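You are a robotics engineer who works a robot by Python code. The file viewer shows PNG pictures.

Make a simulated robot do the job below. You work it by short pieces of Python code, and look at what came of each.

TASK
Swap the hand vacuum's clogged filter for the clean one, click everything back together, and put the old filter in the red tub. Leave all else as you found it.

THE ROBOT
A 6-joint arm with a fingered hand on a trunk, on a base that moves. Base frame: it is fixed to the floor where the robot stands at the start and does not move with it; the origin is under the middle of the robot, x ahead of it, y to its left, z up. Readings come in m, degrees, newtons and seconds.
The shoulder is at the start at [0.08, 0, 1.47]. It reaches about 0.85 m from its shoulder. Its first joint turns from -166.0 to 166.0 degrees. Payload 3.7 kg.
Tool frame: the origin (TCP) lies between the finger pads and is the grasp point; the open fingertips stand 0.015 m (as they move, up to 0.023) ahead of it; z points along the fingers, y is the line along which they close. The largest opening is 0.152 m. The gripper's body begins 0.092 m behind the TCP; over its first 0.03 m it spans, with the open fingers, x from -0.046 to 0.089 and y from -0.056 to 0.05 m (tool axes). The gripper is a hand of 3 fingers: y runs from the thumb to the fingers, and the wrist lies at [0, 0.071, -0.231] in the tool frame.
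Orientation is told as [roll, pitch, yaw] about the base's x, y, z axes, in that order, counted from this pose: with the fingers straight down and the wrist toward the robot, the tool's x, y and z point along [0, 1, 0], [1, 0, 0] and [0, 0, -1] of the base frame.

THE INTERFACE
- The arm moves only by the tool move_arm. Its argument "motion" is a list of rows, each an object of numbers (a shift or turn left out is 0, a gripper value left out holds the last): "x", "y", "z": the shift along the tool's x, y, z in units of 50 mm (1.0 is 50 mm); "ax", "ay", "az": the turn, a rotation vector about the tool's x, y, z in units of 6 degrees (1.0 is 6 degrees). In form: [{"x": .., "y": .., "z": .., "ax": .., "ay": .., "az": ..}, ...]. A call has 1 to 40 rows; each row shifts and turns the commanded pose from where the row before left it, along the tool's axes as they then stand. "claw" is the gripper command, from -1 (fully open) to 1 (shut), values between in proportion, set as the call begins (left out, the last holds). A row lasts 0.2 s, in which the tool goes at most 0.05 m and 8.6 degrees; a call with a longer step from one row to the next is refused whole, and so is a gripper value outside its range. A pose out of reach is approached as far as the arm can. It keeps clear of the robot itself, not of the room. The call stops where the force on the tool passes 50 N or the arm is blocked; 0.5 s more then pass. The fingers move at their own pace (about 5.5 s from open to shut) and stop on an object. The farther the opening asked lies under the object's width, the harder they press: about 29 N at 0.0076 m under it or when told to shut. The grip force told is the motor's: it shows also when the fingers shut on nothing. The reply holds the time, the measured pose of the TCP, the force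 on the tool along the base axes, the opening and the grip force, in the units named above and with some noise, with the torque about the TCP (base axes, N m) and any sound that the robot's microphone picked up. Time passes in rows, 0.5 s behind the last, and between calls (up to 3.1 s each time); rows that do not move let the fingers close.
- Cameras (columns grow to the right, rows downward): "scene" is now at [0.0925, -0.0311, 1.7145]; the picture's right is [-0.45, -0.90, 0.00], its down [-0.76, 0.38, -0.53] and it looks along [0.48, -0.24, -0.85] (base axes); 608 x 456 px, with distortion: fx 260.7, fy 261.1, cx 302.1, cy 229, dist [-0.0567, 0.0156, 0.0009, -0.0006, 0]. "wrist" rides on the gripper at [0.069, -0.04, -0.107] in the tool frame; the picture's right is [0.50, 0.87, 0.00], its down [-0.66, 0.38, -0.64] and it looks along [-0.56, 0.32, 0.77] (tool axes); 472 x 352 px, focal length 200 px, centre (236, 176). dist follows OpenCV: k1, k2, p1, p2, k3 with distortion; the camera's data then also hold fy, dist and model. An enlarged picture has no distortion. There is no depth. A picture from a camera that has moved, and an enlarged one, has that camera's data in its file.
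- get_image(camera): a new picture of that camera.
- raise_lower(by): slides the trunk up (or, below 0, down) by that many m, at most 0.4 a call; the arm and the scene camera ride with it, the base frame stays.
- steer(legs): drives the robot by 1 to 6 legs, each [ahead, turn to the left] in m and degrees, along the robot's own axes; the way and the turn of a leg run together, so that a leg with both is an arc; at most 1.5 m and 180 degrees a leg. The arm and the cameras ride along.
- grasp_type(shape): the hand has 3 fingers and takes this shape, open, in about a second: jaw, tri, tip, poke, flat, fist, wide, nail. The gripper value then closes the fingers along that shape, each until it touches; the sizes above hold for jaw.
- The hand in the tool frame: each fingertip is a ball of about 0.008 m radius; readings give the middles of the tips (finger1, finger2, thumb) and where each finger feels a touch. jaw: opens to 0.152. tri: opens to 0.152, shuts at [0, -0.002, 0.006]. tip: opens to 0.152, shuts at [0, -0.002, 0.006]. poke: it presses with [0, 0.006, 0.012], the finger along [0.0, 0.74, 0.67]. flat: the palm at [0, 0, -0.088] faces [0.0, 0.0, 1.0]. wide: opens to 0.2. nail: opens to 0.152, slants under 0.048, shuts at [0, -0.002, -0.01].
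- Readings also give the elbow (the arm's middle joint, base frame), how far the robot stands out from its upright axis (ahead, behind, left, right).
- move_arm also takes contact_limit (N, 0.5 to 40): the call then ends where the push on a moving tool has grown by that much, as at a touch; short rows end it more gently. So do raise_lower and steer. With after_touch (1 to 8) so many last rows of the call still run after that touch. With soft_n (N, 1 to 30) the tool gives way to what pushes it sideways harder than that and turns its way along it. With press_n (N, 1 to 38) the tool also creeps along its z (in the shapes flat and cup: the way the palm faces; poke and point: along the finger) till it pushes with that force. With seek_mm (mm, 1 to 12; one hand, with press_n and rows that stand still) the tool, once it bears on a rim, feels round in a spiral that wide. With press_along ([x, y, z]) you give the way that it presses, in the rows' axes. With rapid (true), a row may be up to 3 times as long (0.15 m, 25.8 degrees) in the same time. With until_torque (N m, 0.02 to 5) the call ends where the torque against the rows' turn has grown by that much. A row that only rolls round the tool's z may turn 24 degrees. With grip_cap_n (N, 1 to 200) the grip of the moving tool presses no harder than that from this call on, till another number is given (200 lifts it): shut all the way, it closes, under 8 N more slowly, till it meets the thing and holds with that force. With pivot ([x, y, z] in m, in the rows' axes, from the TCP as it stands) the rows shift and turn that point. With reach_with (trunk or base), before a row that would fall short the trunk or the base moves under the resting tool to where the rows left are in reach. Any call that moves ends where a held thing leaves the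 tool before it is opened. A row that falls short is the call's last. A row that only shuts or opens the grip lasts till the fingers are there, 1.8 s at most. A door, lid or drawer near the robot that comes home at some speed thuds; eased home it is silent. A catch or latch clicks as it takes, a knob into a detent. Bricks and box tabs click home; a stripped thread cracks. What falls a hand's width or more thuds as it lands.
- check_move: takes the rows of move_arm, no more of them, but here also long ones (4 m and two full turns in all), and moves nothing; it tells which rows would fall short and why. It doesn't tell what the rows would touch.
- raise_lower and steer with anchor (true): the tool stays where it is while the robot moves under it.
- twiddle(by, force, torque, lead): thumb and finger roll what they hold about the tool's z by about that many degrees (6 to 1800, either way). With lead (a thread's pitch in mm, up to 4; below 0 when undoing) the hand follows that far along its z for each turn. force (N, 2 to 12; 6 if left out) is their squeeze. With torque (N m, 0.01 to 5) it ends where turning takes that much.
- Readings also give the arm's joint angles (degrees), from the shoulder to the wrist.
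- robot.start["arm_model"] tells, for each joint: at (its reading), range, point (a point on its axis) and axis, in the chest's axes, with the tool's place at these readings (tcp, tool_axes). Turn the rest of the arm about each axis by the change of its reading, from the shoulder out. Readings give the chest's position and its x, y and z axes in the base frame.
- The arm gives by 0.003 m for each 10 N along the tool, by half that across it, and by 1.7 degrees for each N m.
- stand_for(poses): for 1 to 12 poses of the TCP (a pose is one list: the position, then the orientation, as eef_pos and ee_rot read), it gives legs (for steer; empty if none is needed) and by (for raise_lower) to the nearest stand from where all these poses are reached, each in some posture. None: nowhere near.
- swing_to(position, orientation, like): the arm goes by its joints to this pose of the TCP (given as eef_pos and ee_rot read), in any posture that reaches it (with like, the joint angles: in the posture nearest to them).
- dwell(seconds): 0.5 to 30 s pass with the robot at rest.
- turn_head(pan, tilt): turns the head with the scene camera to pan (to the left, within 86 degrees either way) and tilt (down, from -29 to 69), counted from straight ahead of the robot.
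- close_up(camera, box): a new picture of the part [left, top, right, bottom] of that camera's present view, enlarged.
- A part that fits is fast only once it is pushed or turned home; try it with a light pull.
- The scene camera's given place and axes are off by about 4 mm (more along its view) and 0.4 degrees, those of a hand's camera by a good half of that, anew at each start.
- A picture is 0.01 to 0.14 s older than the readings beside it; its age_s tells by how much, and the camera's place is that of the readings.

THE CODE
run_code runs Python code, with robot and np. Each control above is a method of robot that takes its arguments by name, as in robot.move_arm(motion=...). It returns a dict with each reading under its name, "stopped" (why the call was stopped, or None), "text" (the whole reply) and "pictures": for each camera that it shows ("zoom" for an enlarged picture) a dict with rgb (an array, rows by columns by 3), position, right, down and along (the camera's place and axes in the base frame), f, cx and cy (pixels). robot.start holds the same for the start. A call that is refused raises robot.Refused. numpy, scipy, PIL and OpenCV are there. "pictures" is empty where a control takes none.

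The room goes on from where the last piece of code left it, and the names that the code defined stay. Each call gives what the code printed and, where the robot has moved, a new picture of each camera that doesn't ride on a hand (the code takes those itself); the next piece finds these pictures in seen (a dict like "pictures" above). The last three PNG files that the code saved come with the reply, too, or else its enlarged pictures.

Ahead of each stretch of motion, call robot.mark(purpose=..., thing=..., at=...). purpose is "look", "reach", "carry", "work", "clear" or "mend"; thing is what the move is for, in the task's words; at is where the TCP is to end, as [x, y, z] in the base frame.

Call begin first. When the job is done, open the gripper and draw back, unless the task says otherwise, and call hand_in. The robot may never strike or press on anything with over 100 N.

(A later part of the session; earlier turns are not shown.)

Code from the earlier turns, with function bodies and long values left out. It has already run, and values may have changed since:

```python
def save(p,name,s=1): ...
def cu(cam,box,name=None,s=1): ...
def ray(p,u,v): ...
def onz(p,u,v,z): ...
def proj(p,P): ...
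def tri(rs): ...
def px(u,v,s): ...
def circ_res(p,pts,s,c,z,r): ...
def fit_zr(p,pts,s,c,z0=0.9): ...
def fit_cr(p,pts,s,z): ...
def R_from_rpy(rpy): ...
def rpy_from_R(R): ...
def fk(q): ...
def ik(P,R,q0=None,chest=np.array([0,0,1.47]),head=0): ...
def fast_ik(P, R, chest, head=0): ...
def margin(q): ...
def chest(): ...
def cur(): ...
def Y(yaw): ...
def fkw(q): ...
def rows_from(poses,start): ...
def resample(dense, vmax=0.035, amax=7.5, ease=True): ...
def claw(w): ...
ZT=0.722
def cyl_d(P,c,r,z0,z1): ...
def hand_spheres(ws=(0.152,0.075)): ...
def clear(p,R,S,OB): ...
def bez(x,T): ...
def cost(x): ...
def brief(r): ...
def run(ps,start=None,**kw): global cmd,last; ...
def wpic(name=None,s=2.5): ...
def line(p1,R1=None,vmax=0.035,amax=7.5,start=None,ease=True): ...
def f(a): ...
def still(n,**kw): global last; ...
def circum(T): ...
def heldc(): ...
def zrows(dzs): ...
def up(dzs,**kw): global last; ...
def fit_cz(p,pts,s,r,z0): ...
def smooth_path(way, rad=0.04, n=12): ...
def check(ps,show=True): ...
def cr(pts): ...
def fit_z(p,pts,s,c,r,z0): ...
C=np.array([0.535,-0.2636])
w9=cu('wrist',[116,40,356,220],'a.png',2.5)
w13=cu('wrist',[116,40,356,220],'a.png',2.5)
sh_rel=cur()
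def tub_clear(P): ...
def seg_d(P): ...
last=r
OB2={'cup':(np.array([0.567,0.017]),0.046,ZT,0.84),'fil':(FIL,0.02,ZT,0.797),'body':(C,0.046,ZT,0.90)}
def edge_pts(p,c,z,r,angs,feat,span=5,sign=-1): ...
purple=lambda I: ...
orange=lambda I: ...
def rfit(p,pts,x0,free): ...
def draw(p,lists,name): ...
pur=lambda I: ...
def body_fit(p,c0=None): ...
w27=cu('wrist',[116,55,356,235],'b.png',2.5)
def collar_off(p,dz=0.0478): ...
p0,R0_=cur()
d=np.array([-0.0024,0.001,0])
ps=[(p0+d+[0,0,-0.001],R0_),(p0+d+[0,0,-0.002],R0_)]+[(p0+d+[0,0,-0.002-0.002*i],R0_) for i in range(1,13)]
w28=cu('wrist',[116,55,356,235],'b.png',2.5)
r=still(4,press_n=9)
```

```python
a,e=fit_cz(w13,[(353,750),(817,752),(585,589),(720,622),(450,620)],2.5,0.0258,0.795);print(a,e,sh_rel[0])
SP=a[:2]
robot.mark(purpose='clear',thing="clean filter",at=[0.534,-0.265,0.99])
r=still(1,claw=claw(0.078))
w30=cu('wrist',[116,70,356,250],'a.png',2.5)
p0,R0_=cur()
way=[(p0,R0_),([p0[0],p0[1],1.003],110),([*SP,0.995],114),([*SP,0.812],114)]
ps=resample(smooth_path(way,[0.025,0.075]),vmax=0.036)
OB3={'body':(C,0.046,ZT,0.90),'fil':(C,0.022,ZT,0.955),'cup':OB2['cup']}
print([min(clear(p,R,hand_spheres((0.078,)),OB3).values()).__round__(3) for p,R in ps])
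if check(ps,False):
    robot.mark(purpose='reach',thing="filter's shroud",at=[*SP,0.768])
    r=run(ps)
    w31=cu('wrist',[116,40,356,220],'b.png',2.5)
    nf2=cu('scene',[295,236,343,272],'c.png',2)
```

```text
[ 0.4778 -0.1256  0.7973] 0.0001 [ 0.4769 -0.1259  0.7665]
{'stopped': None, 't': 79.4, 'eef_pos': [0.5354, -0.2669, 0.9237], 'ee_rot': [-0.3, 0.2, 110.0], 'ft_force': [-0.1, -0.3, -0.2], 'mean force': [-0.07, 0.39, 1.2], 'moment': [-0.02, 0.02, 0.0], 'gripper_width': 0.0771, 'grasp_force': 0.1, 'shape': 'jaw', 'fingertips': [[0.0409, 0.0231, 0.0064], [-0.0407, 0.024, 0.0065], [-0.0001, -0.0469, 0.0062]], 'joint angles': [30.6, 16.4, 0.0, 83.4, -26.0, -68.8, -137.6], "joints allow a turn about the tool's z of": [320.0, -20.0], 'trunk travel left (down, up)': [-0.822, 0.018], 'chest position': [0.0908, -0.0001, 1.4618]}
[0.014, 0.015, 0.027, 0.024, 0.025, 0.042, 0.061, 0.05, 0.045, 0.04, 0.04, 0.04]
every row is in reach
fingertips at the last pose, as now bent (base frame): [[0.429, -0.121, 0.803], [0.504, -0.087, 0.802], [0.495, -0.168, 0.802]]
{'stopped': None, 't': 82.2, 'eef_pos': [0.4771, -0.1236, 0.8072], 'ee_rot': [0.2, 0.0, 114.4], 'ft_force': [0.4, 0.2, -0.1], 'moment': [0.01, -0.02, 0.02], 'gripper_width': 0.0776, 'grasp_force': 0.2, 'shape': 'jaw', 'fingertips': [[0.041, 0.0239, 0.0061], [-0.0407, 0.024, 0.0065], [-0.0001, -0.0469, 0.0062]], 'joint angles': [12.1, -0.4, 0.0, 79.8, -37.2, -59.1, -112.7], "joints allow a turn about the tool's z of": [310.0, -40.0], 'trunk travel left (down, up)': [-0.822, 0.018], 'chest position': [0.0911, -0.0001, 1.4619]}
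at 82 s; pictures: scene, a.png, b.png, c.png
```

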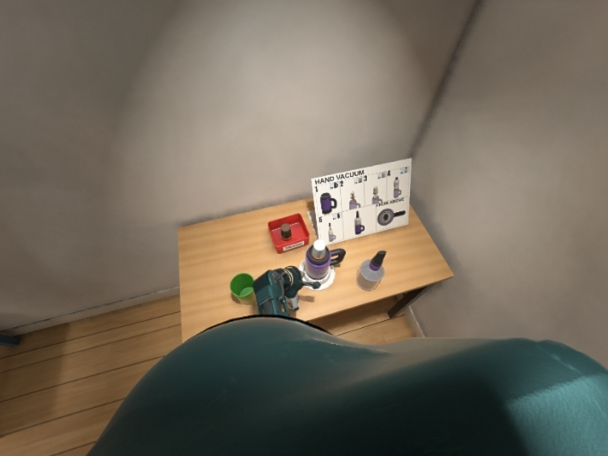

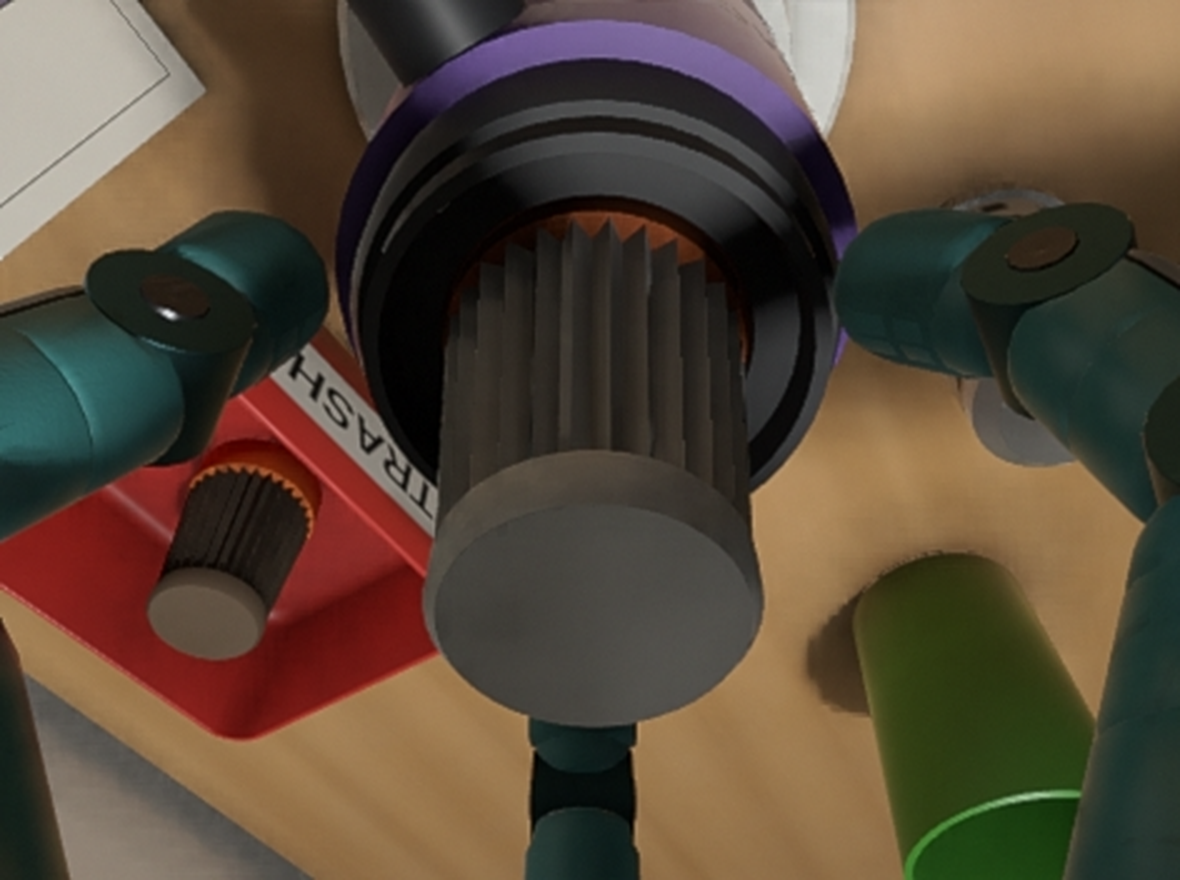

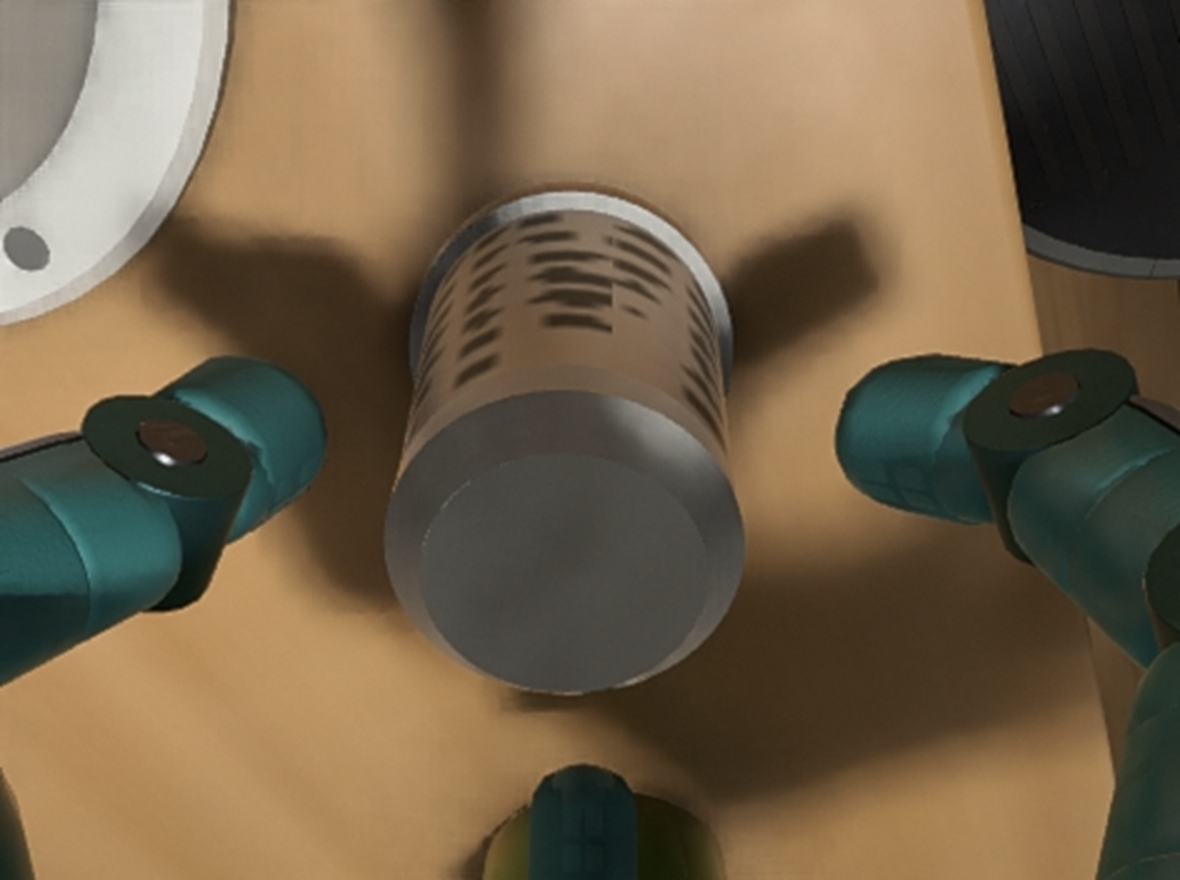

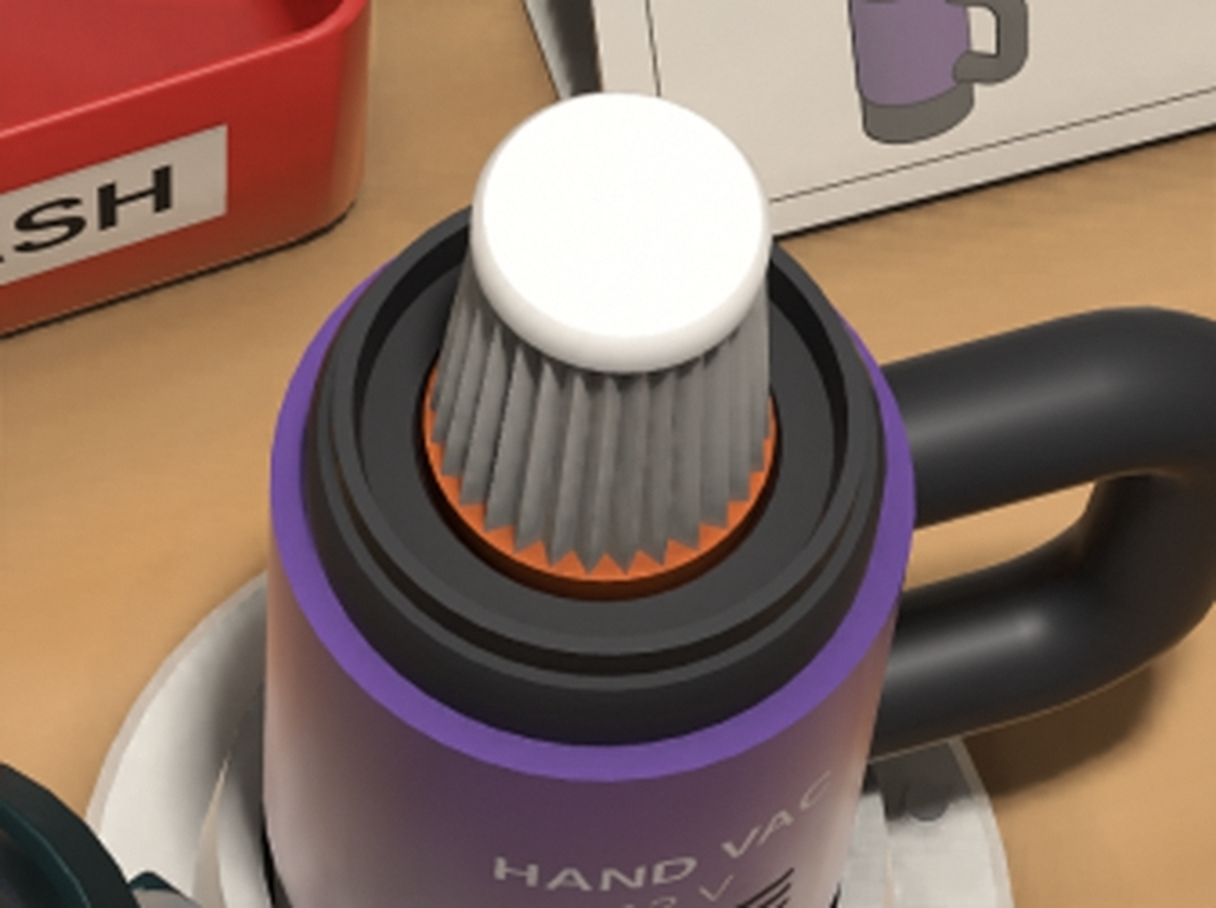

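```python
a,e=fit_cr(nf2,[(270,480),(915,497),(592,781),(400,716),(802,713)],2,0.876);print(a,e)
print('cap top',fit_zr(nf2,[(482,213),(764,217),(622,337),(622,94)],2,a[:2],.95))
a,e=fit_cr(w31,[(384,540),(746,542),(565,390),(690,434),(440,433)],2.5,0.7965);print(a,e)
SPg=a[:2]-[0.0006,0.0004]
robot.mark(purpose='reach',thing="filter's shroud",at=[*SPg,0.768])
r=run(line([*SPg,0.768],Y(114),vmax=0.02),claw=claw(0.07))
r=still(2,claw=1)
print(heldc()); sh_grasp2=(cur(),last['fingertips'])
w32=cu('wrist',[116,40,356,220],'a.png',2.5)
p0,R0_=cur()
G=np.array([0.5345,-0.2642])
way=[(p0,R0_),([p0[0],p0[1],1.03],114),([*G,1.042],110),([*G,1.018],110)]
ps=resample(smooth_path(way,[0.06,0.02]),vmax=0.034)
if r['gripper_width']>0.04 and r['grasp_force']>15 and check(ps,True):
    robot.mark(purpose='carry',thing="filter's shroud",at=[*G,0.942])
    r=run(ps)
    w33=cu('wrist',[116,30,356,210],'b.png',2.5)
```

```text
[ 0.5282 -0.2665  0.0453] 0.0003
cap top (array([0.954 , 0.0182]), np.float64(0.0002))
[ 0.4777 -0.1254  0.0256] 0.0001
{'stopped': None, 't': 83.3, 'eef_pos': [0.4753, -0.1265, 0.7694], 'ee_rot': [0.2, 0.0, 114.0], 'ft_force': [0.0, 0.2, 0.5], 'moment': [0.01, -0.02, 0.01], 'gripper_width': 0.069, 'grasp_force': 0.1, 'shape': 'jaw', 'fingertips': [[0.0366, 0.0219, 0.0063], [-0.0366, 0.0205, 0.0065], [0.0008, -0.0436, 0.0059]], 'joint angles': [12.6, 2.6, 0.0, 67.3, -41.4, -51.7, -105.4], "joints allow a turn about the tool's z of": [100.0, -40.0], 'trunk travel left (down, up)': [-0.822, 0.018], 'chest position': [0.0908, -0.0, 1.4619]}
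{'stopped': None, 't': 84.6, 'eef_pos': [0.4753, -0.1267, 0.7694], 'ee_rot': [0.2, 0.0, 114.0], 'ft_force': [-0.1, 0.1, -0.5], 'mean force': [-0.25, -0.04, -0.06], 'moment': [0.01, -0.01, 0.01], 'gripper_width': 0.0487, 'grasp_force': 28.9, 'shape': 'jaw', 'fingertips': [[0.0269, 0.0161, 0.0057], [-0.0273, 0.0161, 0.0045], [0.0, -0.031, 0.0061]], 'touch': [[0.0239, 0.0147, 0.0057], [-0.0227, 0.014, 0.0064], [0.0005, -0.027, 0.0063]], 'joint angles': [12.7, 2.6, 0.0, 67.3, -41.4, -51.7, -105.4], "joints allow a turn about the tool's z of": [100.0, -40.0], 'trunk travel left (down, up)': [-0.822, 0.018], 'chest position': [0.0909, -0.0, 1.4618]}
(array([ 0.4753, -0.1263,  0.7634]), array([-0.0002,  0.0003]), np.float64(0.0313))
[ 0.475 -0.127  0.786] [  0.   0. 114.] [  13.    1.   73.  -39.  -55. -109.] 0.0
[ 0.475 -0.127  0.82 ] [  0.   0. 114.] [  13.   -1.   84.  -36.  -61. -115.] 0.0
[ 0.475 -0.127  0.854] [  0.   0. 114.] [  13.   -2.   92.  -34.  -68. -120.] 0.0
[ 0.475 -0.127  0.888] [  0.   0. 114.] [  13.   -3.  100.  -33.  -74. -124.] 0.0
[ 0.475 -0.127  0.922] [  0.   0. 114.] [  13.   -2.  107.  -32.  -80. -128.] 0.0
[ 0.475 -0.127  0.955] [  0.   0. 114.] [  13.   -1.  113.  -31.  -86. -132.] 0.0
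[ 0.476 -0.128  0.989] [  0.   0. 114.] [  13.    1.  119.  -31.  -92. -136.] 0.0
[ 0.482 -0.143  1.019] [  0.   0. 114.] [  15.    4.  121.  -30.  -97. -141.] 0.0
[ 0.494 -0.17   1.033] [  0.   0. 113.] [  20.    9.  119.  -29.  -98. -144.] 0.0
[ 0.507 -0.201  1.037] [  0.   0. 112.] [  24.   13.  115.  -27.  -96. -146.] 0.0
[ 0.521 -0.232  1.039] [  0.   0. 111.] [  27.   17.  109.  -26.  -93. -147.] 0.0
[ 0.533 -0.261  1.034] [  0.   0. 110.] [  30.   20.  102.  -24.  -90. -147.] 0.0
[ 0.534 -0.264  1.018] [  0.   0. 110.] [  30.   20.  100.  -24.  -87. -146.] 0.0
every row is in reach
fingertips at the last pose, as now bent (base frame): [[0.502, -0.26, 1.012], [0.554, -0.241, 1.013], [0.544, -0.295, 1.012]]
{'stopped': None, 't': 87.7, 'eef_pos': [0.5335, -0.2647, 1.0178], 'ee_rot': [0.0, 0.2, 110.0], 'ft_force': [0.3, 0.0, 0.5], 'moment': [0.03, 0.01, 0.0], 'gripper_width': 0.0487, 'grasp_force': 29.7, 'shape': 'jaw', 'fingertips': [[0.0269, 0.0161, 0.0057], [-0.0273, 0.0161, 0.0045], [0.0, -0.031, 0.0061]], 'touch': [[0.0226, 0.0137, 0.0062], [-0.023, 0.0142, 0.0056], [0.0, -0.0263, 0.0063]], 'joint angles': [30.5, 19.4, 0.0, 99.7, -24.3, -86.4, -146.1], "joints allow a turn about the tool's z of": [60.0, -20.0], 'trunk travel left (down, up)': [-0.822, 0.018], 'chest position': [0.0906, 0.0012, 1.4612]}
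at 88 s; pictures: scene, a.png, b.png
```

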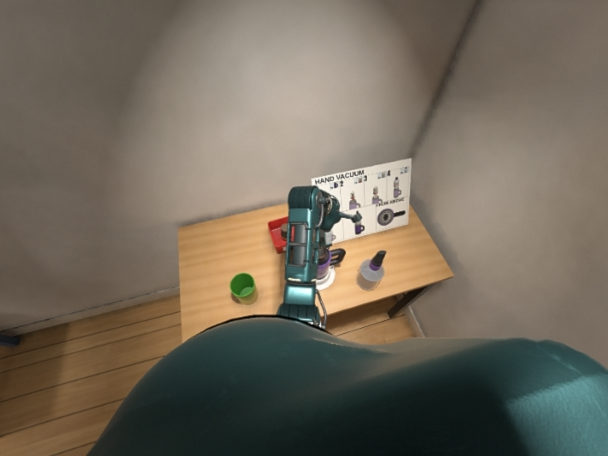

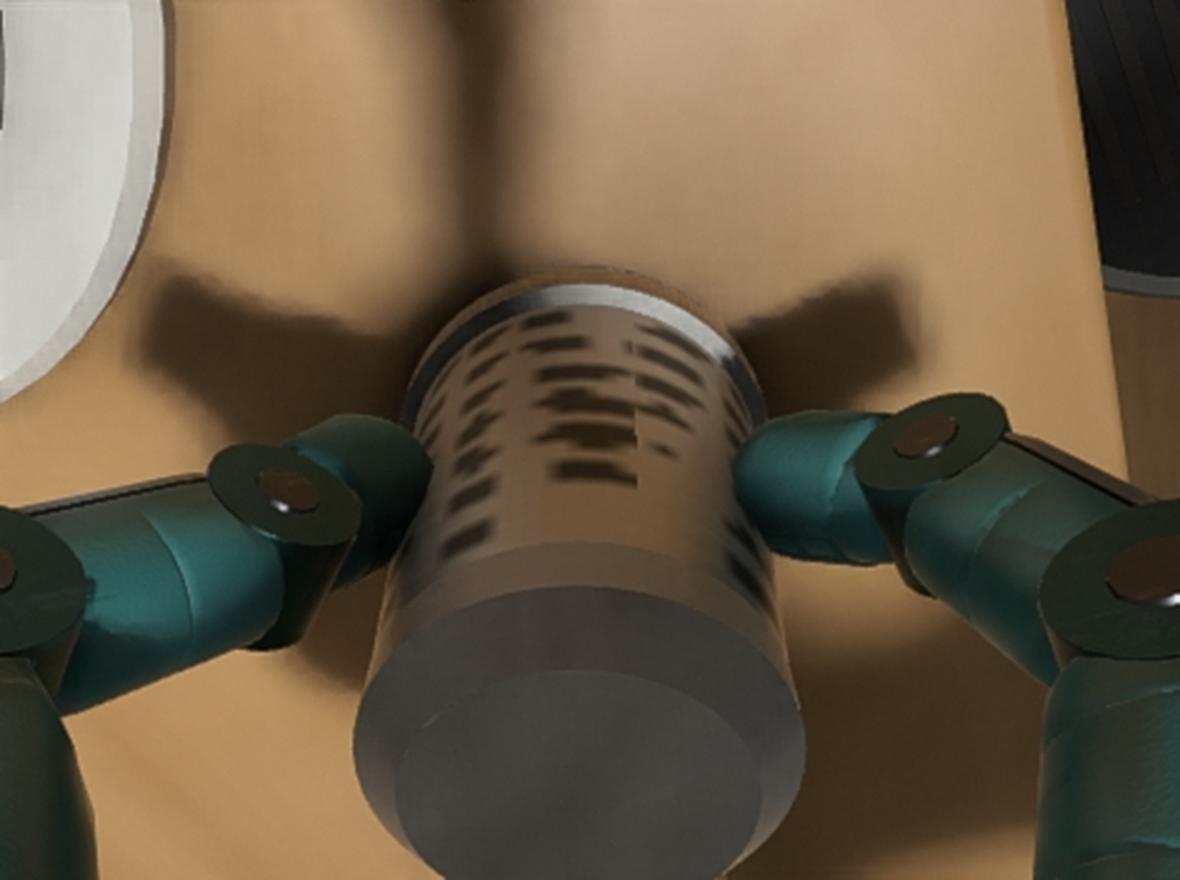

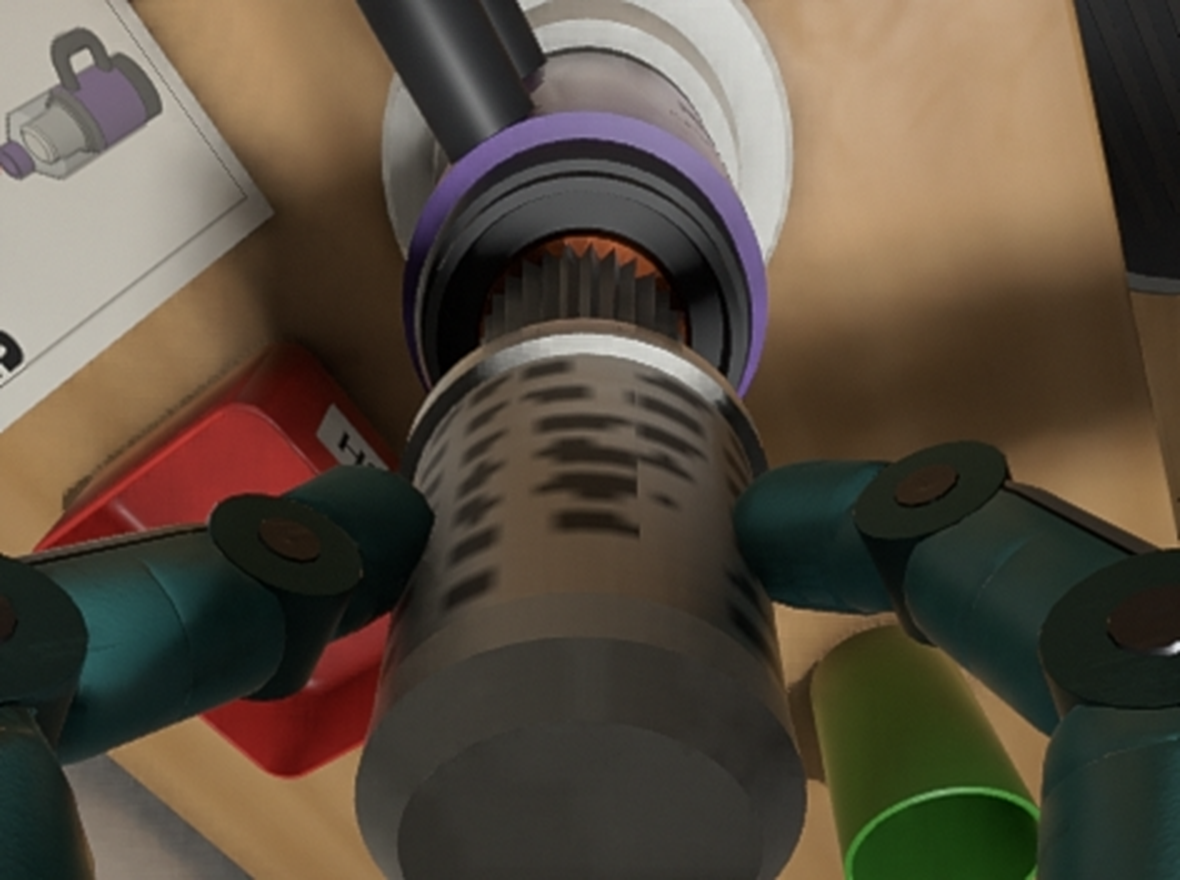

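```python
lum=lambda I:I.mean(2)
def rim_fit(p,z,c):
    for span in (6,2.5):
        pts=edge_pts(p,c,z,0.0323,np.arange(-36,45,3),lum,span);y,e=rfit(p,pts,[*c,z,0.0323],[0,1]);c=y[:2]
    return y,e,pts
x,_,_=body_fit(w9);y,e,pts=rim_fit(w9,0.9006,C);print('as found',x,y,e,(y-x)[:2].round(4));ref=(y-x)[:2]
p0,R0_=cur();dzr=0.9407-0.9006+(0.7694-0.7667)-0.001
x,_,pb=body_fit(w33);y,e,pts=rim_fit(w33,p0[2]-dzr,p0[:2]+[0.002,0.002]);print('now',x,y,e,(y-x)[:2].round(4))
draw(w33,[pb,pts],'a.png')
d=ref-(y-x)[:2];print(d)
if np.linalg.norm(d)<0.005:
    robot.mark(purpose='carry',thing="filter's shroud",at=[*(p0[:2]+d),0.942])
    r=run(line([*(p0[:2]+d),0.956],R0_,vmax=0.012))
    w34=cu('wrist',[116,40,356,220],'b.png',2.5)
    p0,R0_=cur()
    x,_,pb=body_fit(w34);y,e,pts=rim_fit(w34,p0[2]-dzr,p0[:2]+[0.002,0.002]);print('now',x,y,e,'corr',(ref-(y-x)[:2]).round(4))
```

```text
as found [ 0.5347 -0.2638  0.876   0.0451] [ 0.5348 -0.2636  0.9006  0.0323] 6e-05 [0.0001 0.0002]
now [ 0.5345 -0.2636  0.876   0.0452] [ 0.535  -0.2623  0.976   0.0323] 2e-05 [0.0005 0.0013]
[-0.0004 -0.0011]
{'stopped': None, 't': 89.5, 'eef_pos': [0.5324, -0.2683, 0.9564], 'ee_rot': [0.0, 0.3, 110.0], 'ft_force': [0.5, -0.5, -0.6], 'moment': [0.03, 0.02, -0.04], 'gripper_width': 0.0487, 'grasp_force': 29.0, 'shape': 'jaw', 'fingertips': [[0.0269, 0.0161, 0.0057], [-0.0267, 0.0157, 0.0061], [0.0, -0.031, 0.0061]], 'touch': [[0.0229, 0.0137, 0.0064], [-0.0236, 0.014, 0.0059], [-0.0004, -0.0265, 0.0064]], 'joint angles': [30.7, 16.9, 0.0, 89.6, -25.1, -74.7, -140.9], "joints allow a turn about the tool's z of": [80.0, -20.0], 'trunk travel left (down, up)': [-0.822, 0.018], 'chest position': [0.0903, -0.0003, 1.4611]}
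now [ 0.5361 -0.2658  0.876   0.045 ] [ 0.5372 -0.2672  0.9146  0.0323] 3e-05 corr [-0.001   0.0016]
at 89 s; pictures: scene, a.png, b.png
```

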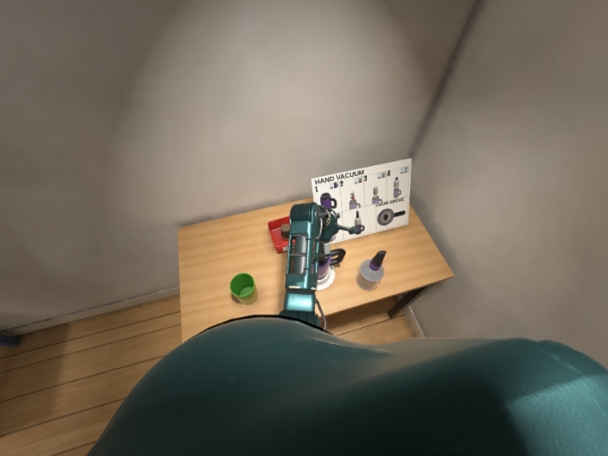

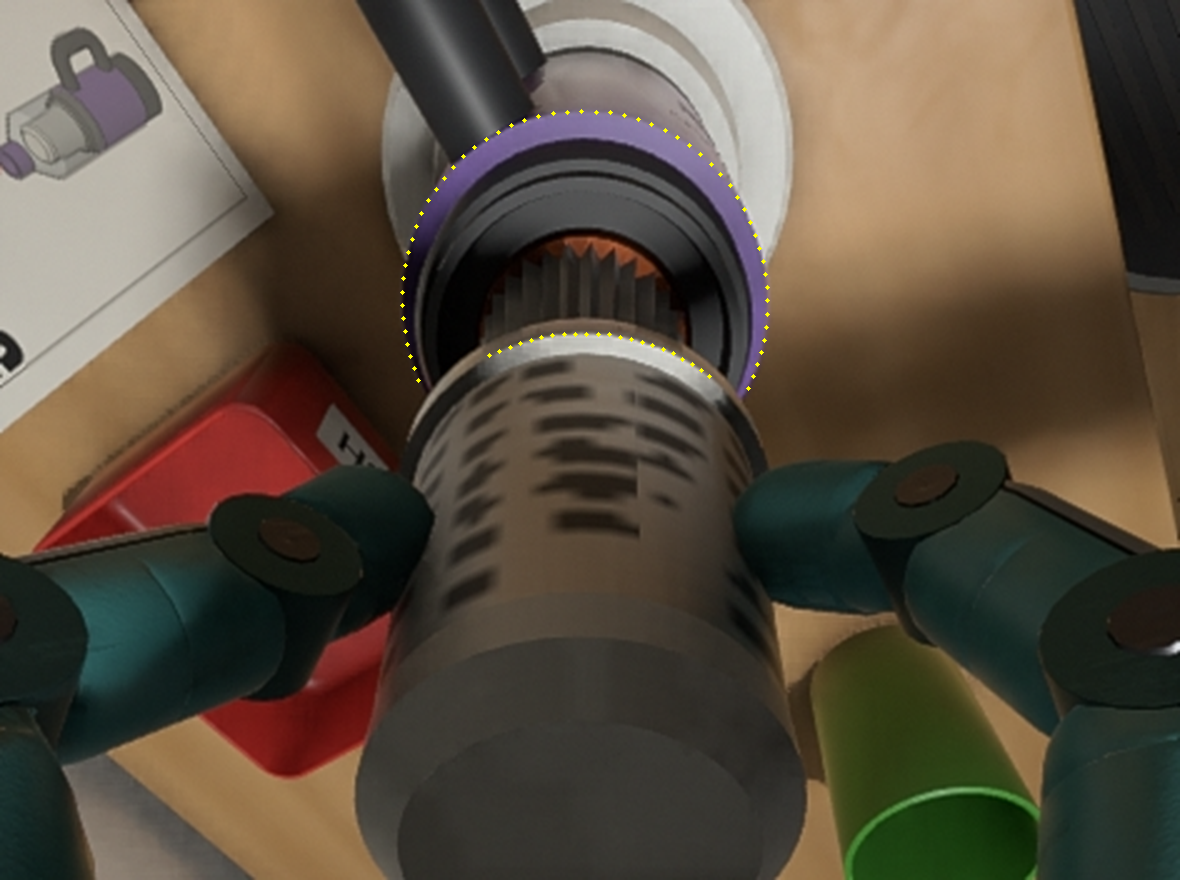

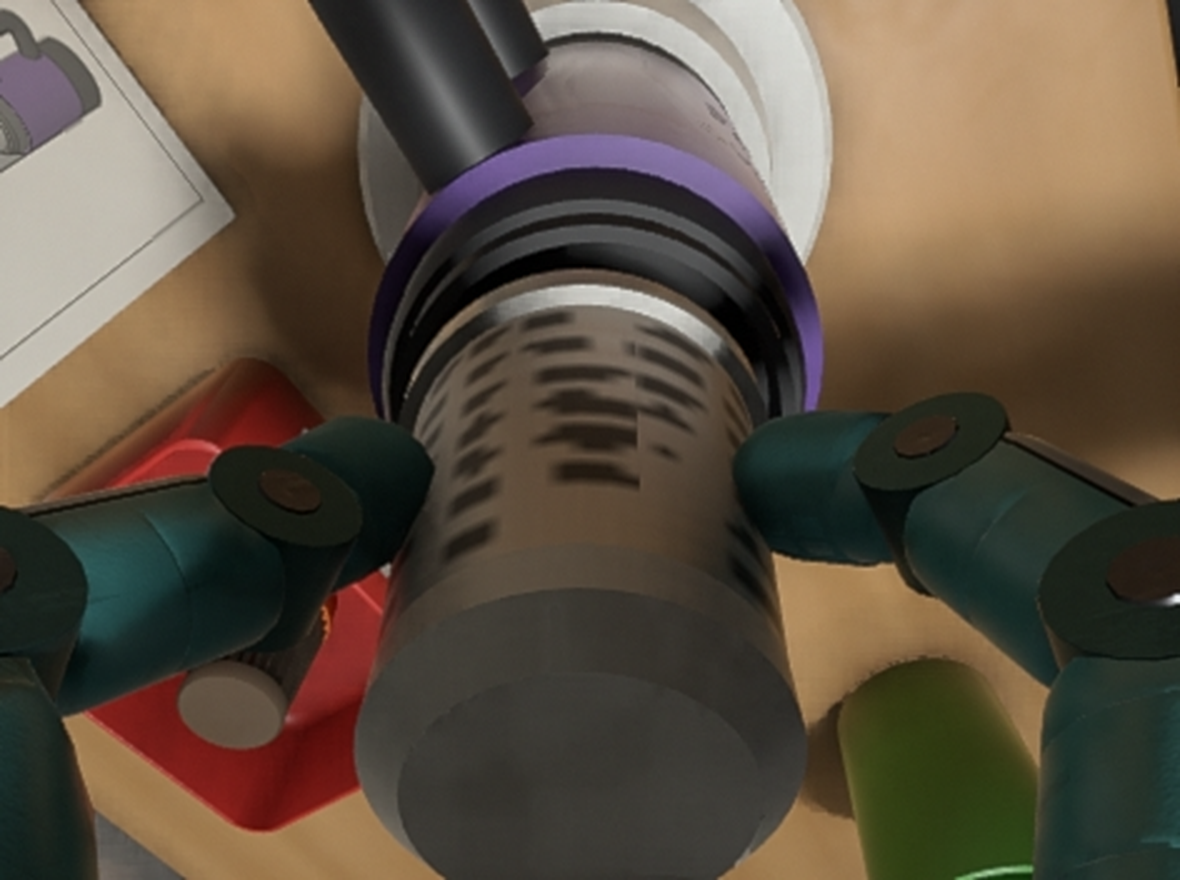

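```python
p0,R0_=cur()
d=np.array([-0.0008,0.0018,0])
ps=[(p0+d+[0,0,-0.001],R0_),(p0+d+[0,0,-0.002],R0_)]+[(p0+d+[0,0,-0.002-0.002*i],R0_) for i in range(1,11)]
robot.mark(purpose='carry',thing="filter's shroud",at=[0.533,-0.2655,0.942])
r=run(ps,contact_limit=6)
w35=cu('wrist',[116,40,356,220],'b.png',2.5)
p0,R0_=cur()
x,_,pb=body_fit(w35);y,e,pts=rim_fit(w35,0.9006,p0[:2]+[0.002,0.002]);print('now',x,y,e,'corr',(ref-(y-x)[:2]).round(4))
```

```text
{'stopped': "stopped in row 12: the force on the tool changed by as much as was asked; the commanded pose now lies on the row's line, as far along as the tool got", 't': 92.3, 'eef_pos': [0.5332, -0.2643, 0.9407], 'ee_rot': [-0.1, 0.3, 110.0], 'ft_force': [0.3, 0.1, 1.1], 'moment': [-0.04, 0.06, 0.01], 'gripper_width': 0.0487, 'grasp_force': 29.0, 'shape': 'jaw', 'fingertips': [[0.0269, 0.0161, 0.0057], [-0.0276, 0.0162, 0.0055], [0.0, -0.031, 0.0061]], 'touch': [[0.0234, 0.0142, 0.0064], [-0.023, 0.0145, 0.0067], [-0.0003, -0.0262, 0.0067]], 'joint angles': [30.4, 16.3, 0.0, 87.3, -25.6, -72.2, -139.3], "joints allow a turn about the tool's z of": [90.0, -20.0], 'trunk travel left (down, up)': [-0.822, 0.018], 'chest position': [0.0903, -0.0002, 1.4611], 'stopped in row 12': "the force on the tool changed by as much as was asked; the commanded pose now lies on the row's line, as far along as the tool got"}
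now [ 0.534  -0.2646  0.876   0.0452] [ 0.5347 -0.2638  0.9006  0.0323] 5e-05 corr [-0.0006 -0.0006]
at 92 s; pictures: scene, b.png
```

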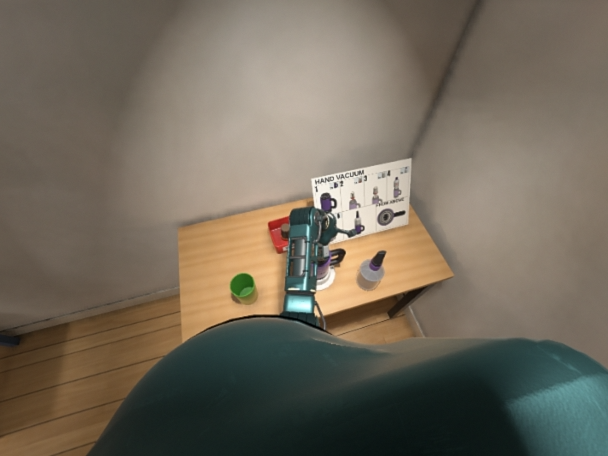

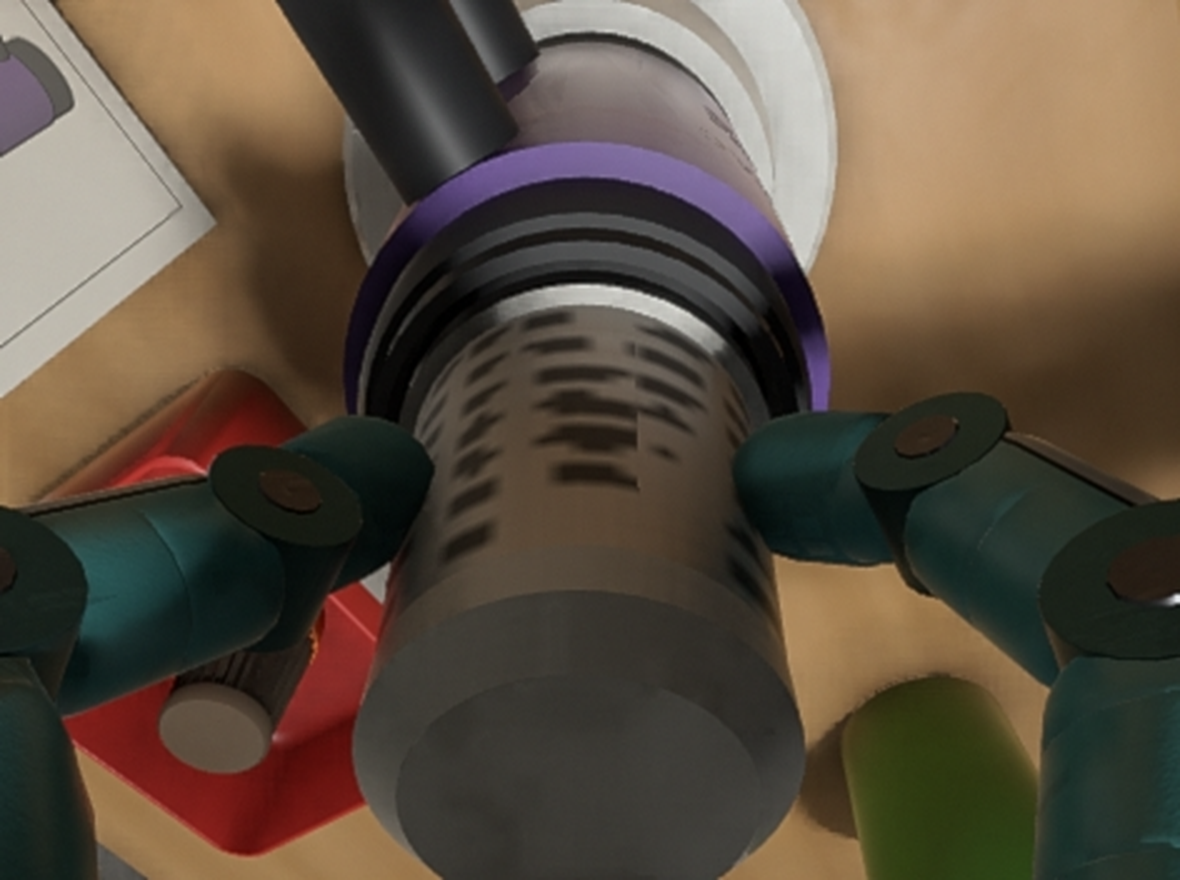

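```python
robot.mark(purpose='clear',thing="filter's shroud",at=[0.533,-0.264,1.02])
r=still(1,claw=claw(0.076))
w36=cu('wrist',[116,40,356,220],'a.png',2.5)
p0,R0_=cur()
BG=np.array([0.4198,-0.4303])
way=[(p0,R0_),([p0[0],p0[1],1.028],110),([*BG,1.012],96),([*BG,0.895],96)]
ps=resample(smooth_path(way,[0.028,0.035]),vmax=0.032)
OB4={'sh':(C,0.029,ZT,0.977),'noz':(BG,0.02,ZT,0.954),'bin':(BG,0.046,ZT,0.83)}
print([min(clear(p,R,hand_spheres((0.076,)),OB4).values()).__round__(3) for p,R in ps])
if check(ps,False):
    robot.mark(purpose='reach',thing="hand vacuum's dust bin",at=[*BG,0.867])
    r=run(ps)
    w37=cu('wrist',[76,40,396,280],'b.png',2.5)
    sh2=cu('scene',[287,232,351,280],'c.png',2)
```

```text
{'stopped': None, 't': 93.6, 'eef_pos': [0.5337, -0.2643, 0.9402], 'ee_rot': [-0.1, 0.2, 110.0], 'ft_force': [-1.5, 0.0, -0.4], 'mean force': [0.04, -0.17, 0.96], 'moment': [-0.02, 0.0, 0.01], 'gripper_width': 0.0761, 'grasp_force': 0.1, 'shape': 'jaw', 'fingertips': [[0.0409, 0.0236, 0.0053], [-0.0402, 0.0228, 0.0063], [0.0, -0.0463, 0.0063]], 'joint angles': [30.3, 16.2, 0.0, 87.2, -25.7, -72.1, -139.1], "joints allow a turn about the tool's z of": [90.0, -20.0], 'trunk travel left (down, up)': [-0.822, 0.018], 'chest position': [0.0903, -0.0003, 1.4611]}
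[0.007, 0.007, 0.023, 0.027, 0.025, 0.032, 0.051, 0.041, 0.034, 0.018, 0.017, 0.011, -0.005]
every row is in reach
fingertips at the last pose, as now bent (base frame): [[0.377, -0.411, 0.889], [0.456, -0.403, 0.889], [0.423, -0.476, 0.889]]
{'stopped': None, 't': 96.6, 'eef_pos': [0.4179, -0.4282, 0.8969], 'ee_rot': [-0.1, -0.5, 96.0], 'ft_force': [0.4, -0.2, 0.8], 'moment': [0.02, 0.02, -0.02], 'gripper_width': 0.0762, 'grasp_force': 0.1, 'shape': 'jaw', 'fingertips': [[0.0409, 0.0236, 0.0053], [-0.0402, 0.0228, 0.0063], [0.0, -0.0463, 0.0063]], 'joint angles': [56.4, 24.1, 0.0, 65.6, -21.0, -55.4, -145.5], "joints allow a turn about the tool's z of": [70.0, -10.0], 'trunk travel left (down, up)': [-0.822, 0.018], 'chest position': [0.0904, -0.0006, 1.4612]}
at 97 s; pictures: scene, a.png, b.png, c.png
```

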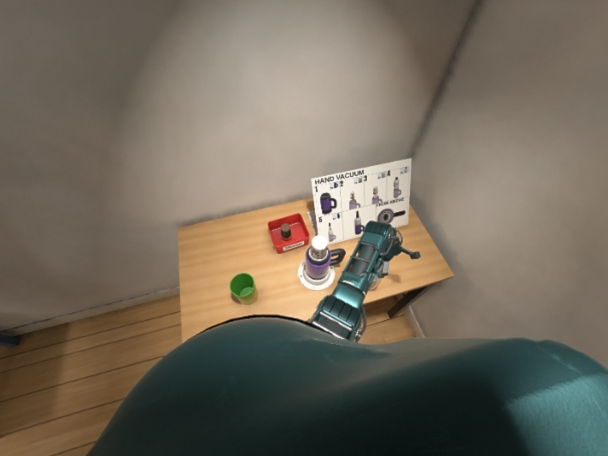

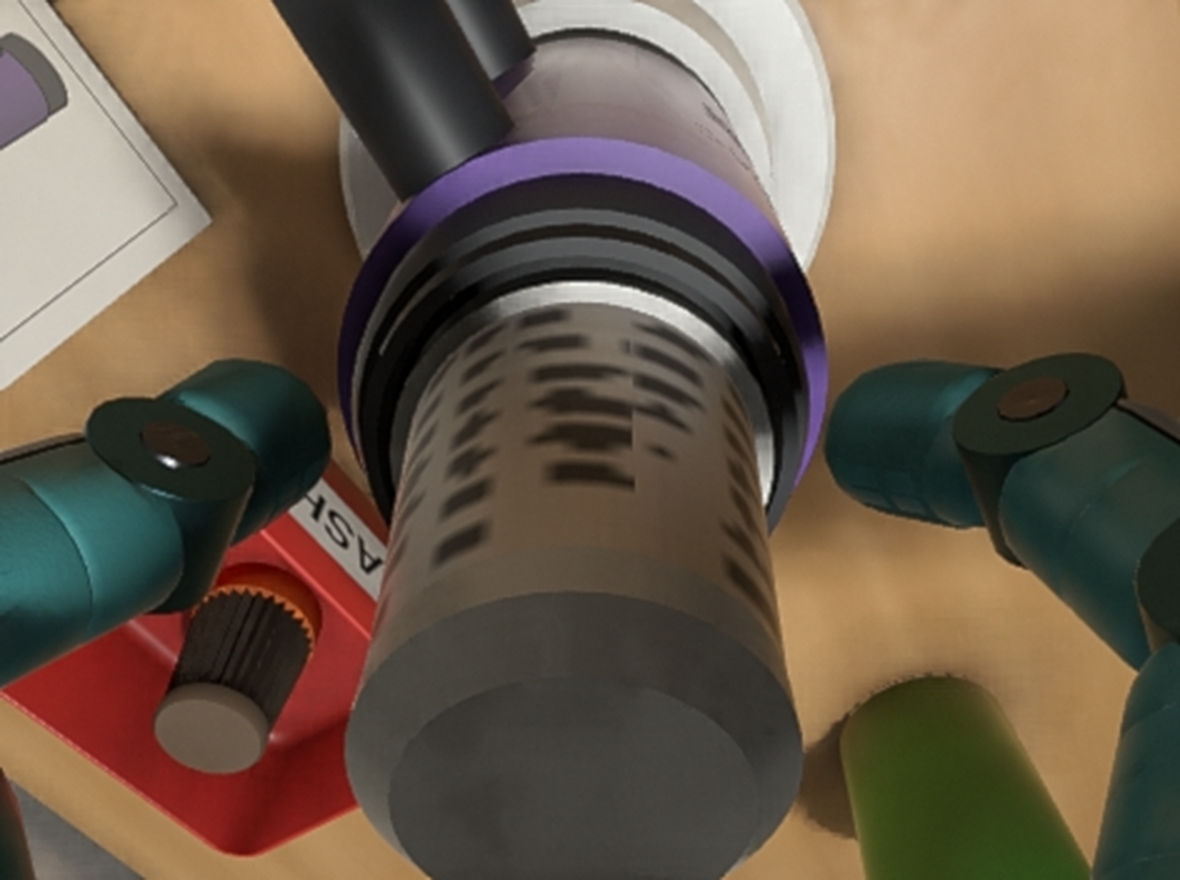

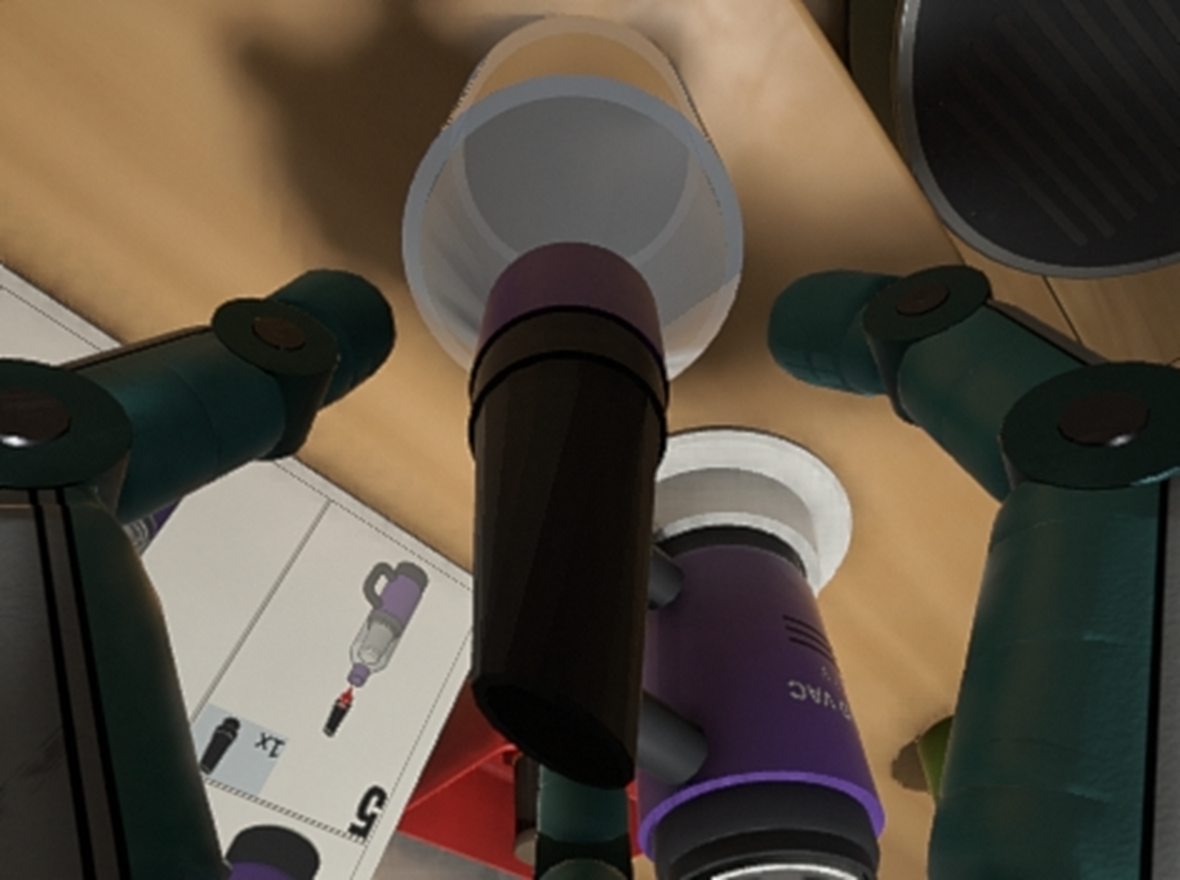

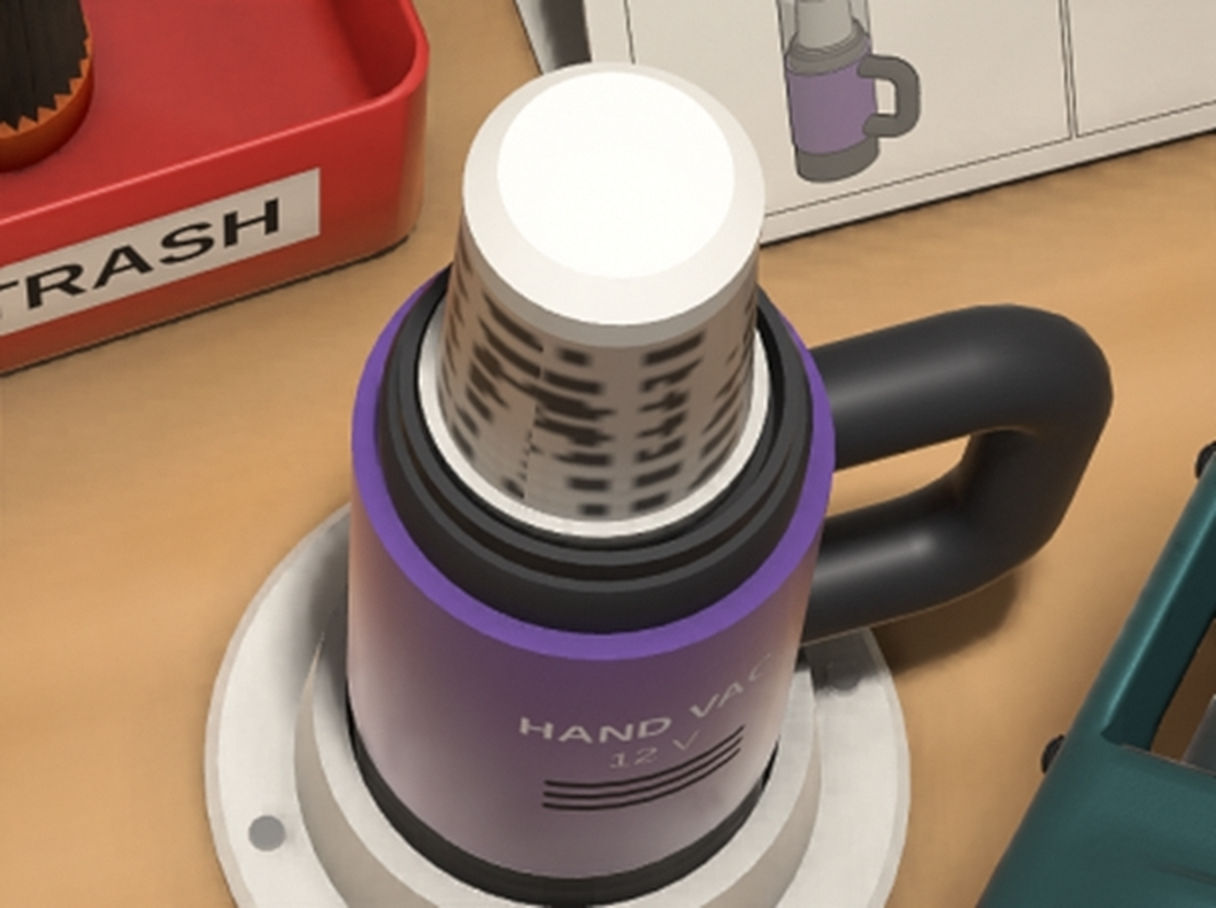

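```python
a,e=fit_cr(sh2,[(351,435),(835,445),(593,660),(430,598),(762,598)],2,0.876);print(a,e)
print('shroud top flat',fit_zr(sh2,[(497,173),(735,175),(616,278),(616,72)],2,a[:2],.97))
a,e=fit_cz(w37,[(402,238),(744,240),(573,73),(690,119),(458,117)],2.5,0.0455,0.81);print(a,e)
print('nozzle',onz(w37,*px(554,730,2.5),0.952))
BG=np.array([0.4203,-0.4300])
robot.mark(purpose='reach',thing="hand vacuum's dust bin",at=[*BG,0.868])
r=run(line([*BG,0.868],Y(96),vmax=0.008),claw=claw(0.058),contact_limit=4)
w38=cu('wrist',[76,40,396,280],'a.png',2.5);bin_pre2=cur()
if r['stopped'] is None:
    r=still(2,claw=1)
    print(heldc());bin_grasp2=(cur(),last['fingertips'])
    w39=cu('wrist',[76,40,396,280],'b.png',2.5)
```

```text
[ 0.5285 -0.2662  0.0453] 0.0004
shroud top flat (array([0.9752, 0.0202]), np.float64(0.0011))
[ 0.4188 -0.4313  0.8119] 0.0002
nozzle [ 0.42018144 -0.43127058  0.952     ]
{'stopped': None, 't': 98.3, 'eef_pos': [0.4195, -0.4328, 0.8656], 'ee_rot': [-0.2, 0.2, 95.9], 'ft_force': [-0.5, 0.7, 0.3], 'moment': [-0.01, 0.03, -0.01], 'gripper_width': 0.0587, 'grasp_force': 0.0, 'shape': 'jaw', 'fingertips': [[0.0315, 0.0191, 0.0056], [-0.0321, 0.0198, 0.0061], [0.0001, -0.0369, 0.006]], 'joint angles': [56.4, 26.1, 0.0, 55.3, -24.0, -47.1, -141.1], "joints allow a turn about the tool's z of": [50.0, -20.0], 'trunk travel left (down, up)': [-0.822, 0.018], 'chest position': [0.0904, -0.0005, 1.4611]}
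{'stopped': None, 't': 100.1, 'eef_pos': [0.4195, -0.4328, 0.8653], 'ee_rot': [-0.2, 0.2, 95.9], 'ft_force': [0.4, -0.3, -0.6], 'mean force': [-0.06, 0.04, 0.12], 'moment': [-0.03, 0.01, -0.01], 'gripper_width': 0.0354, 'grasp_force': 20.1, 'shape': 'jaw', 'fingertips': [[0.0235, 0.0138, 0.0056], [-0.0197, 0.0106, 0.0045], [-0.0001, -0.0236, 0.0054]], 'touch': [[0.0204, 0.0112, 0.0065], [-0.0148, 0.0079, 0.0056], [0.0007, -0.019, 0.0061]], 'joint angles': [56.3, 26.1, 0.0, 55.2, -24.1, -47.0, -141.0], "joints allow a turn about the tool's z of": [50.0, -20.0], 'trunk travel left (down, up)': [-0.822, 0.018], 'chest position': [0.0902, -0.0006, 1.4611]}
(array([ 0.4167, -0.4324,  0.8593]), array([0.0027, 0.0007]), np.float64(0.0245))
at 100 s; pictures: scene, a.png, b.png
```

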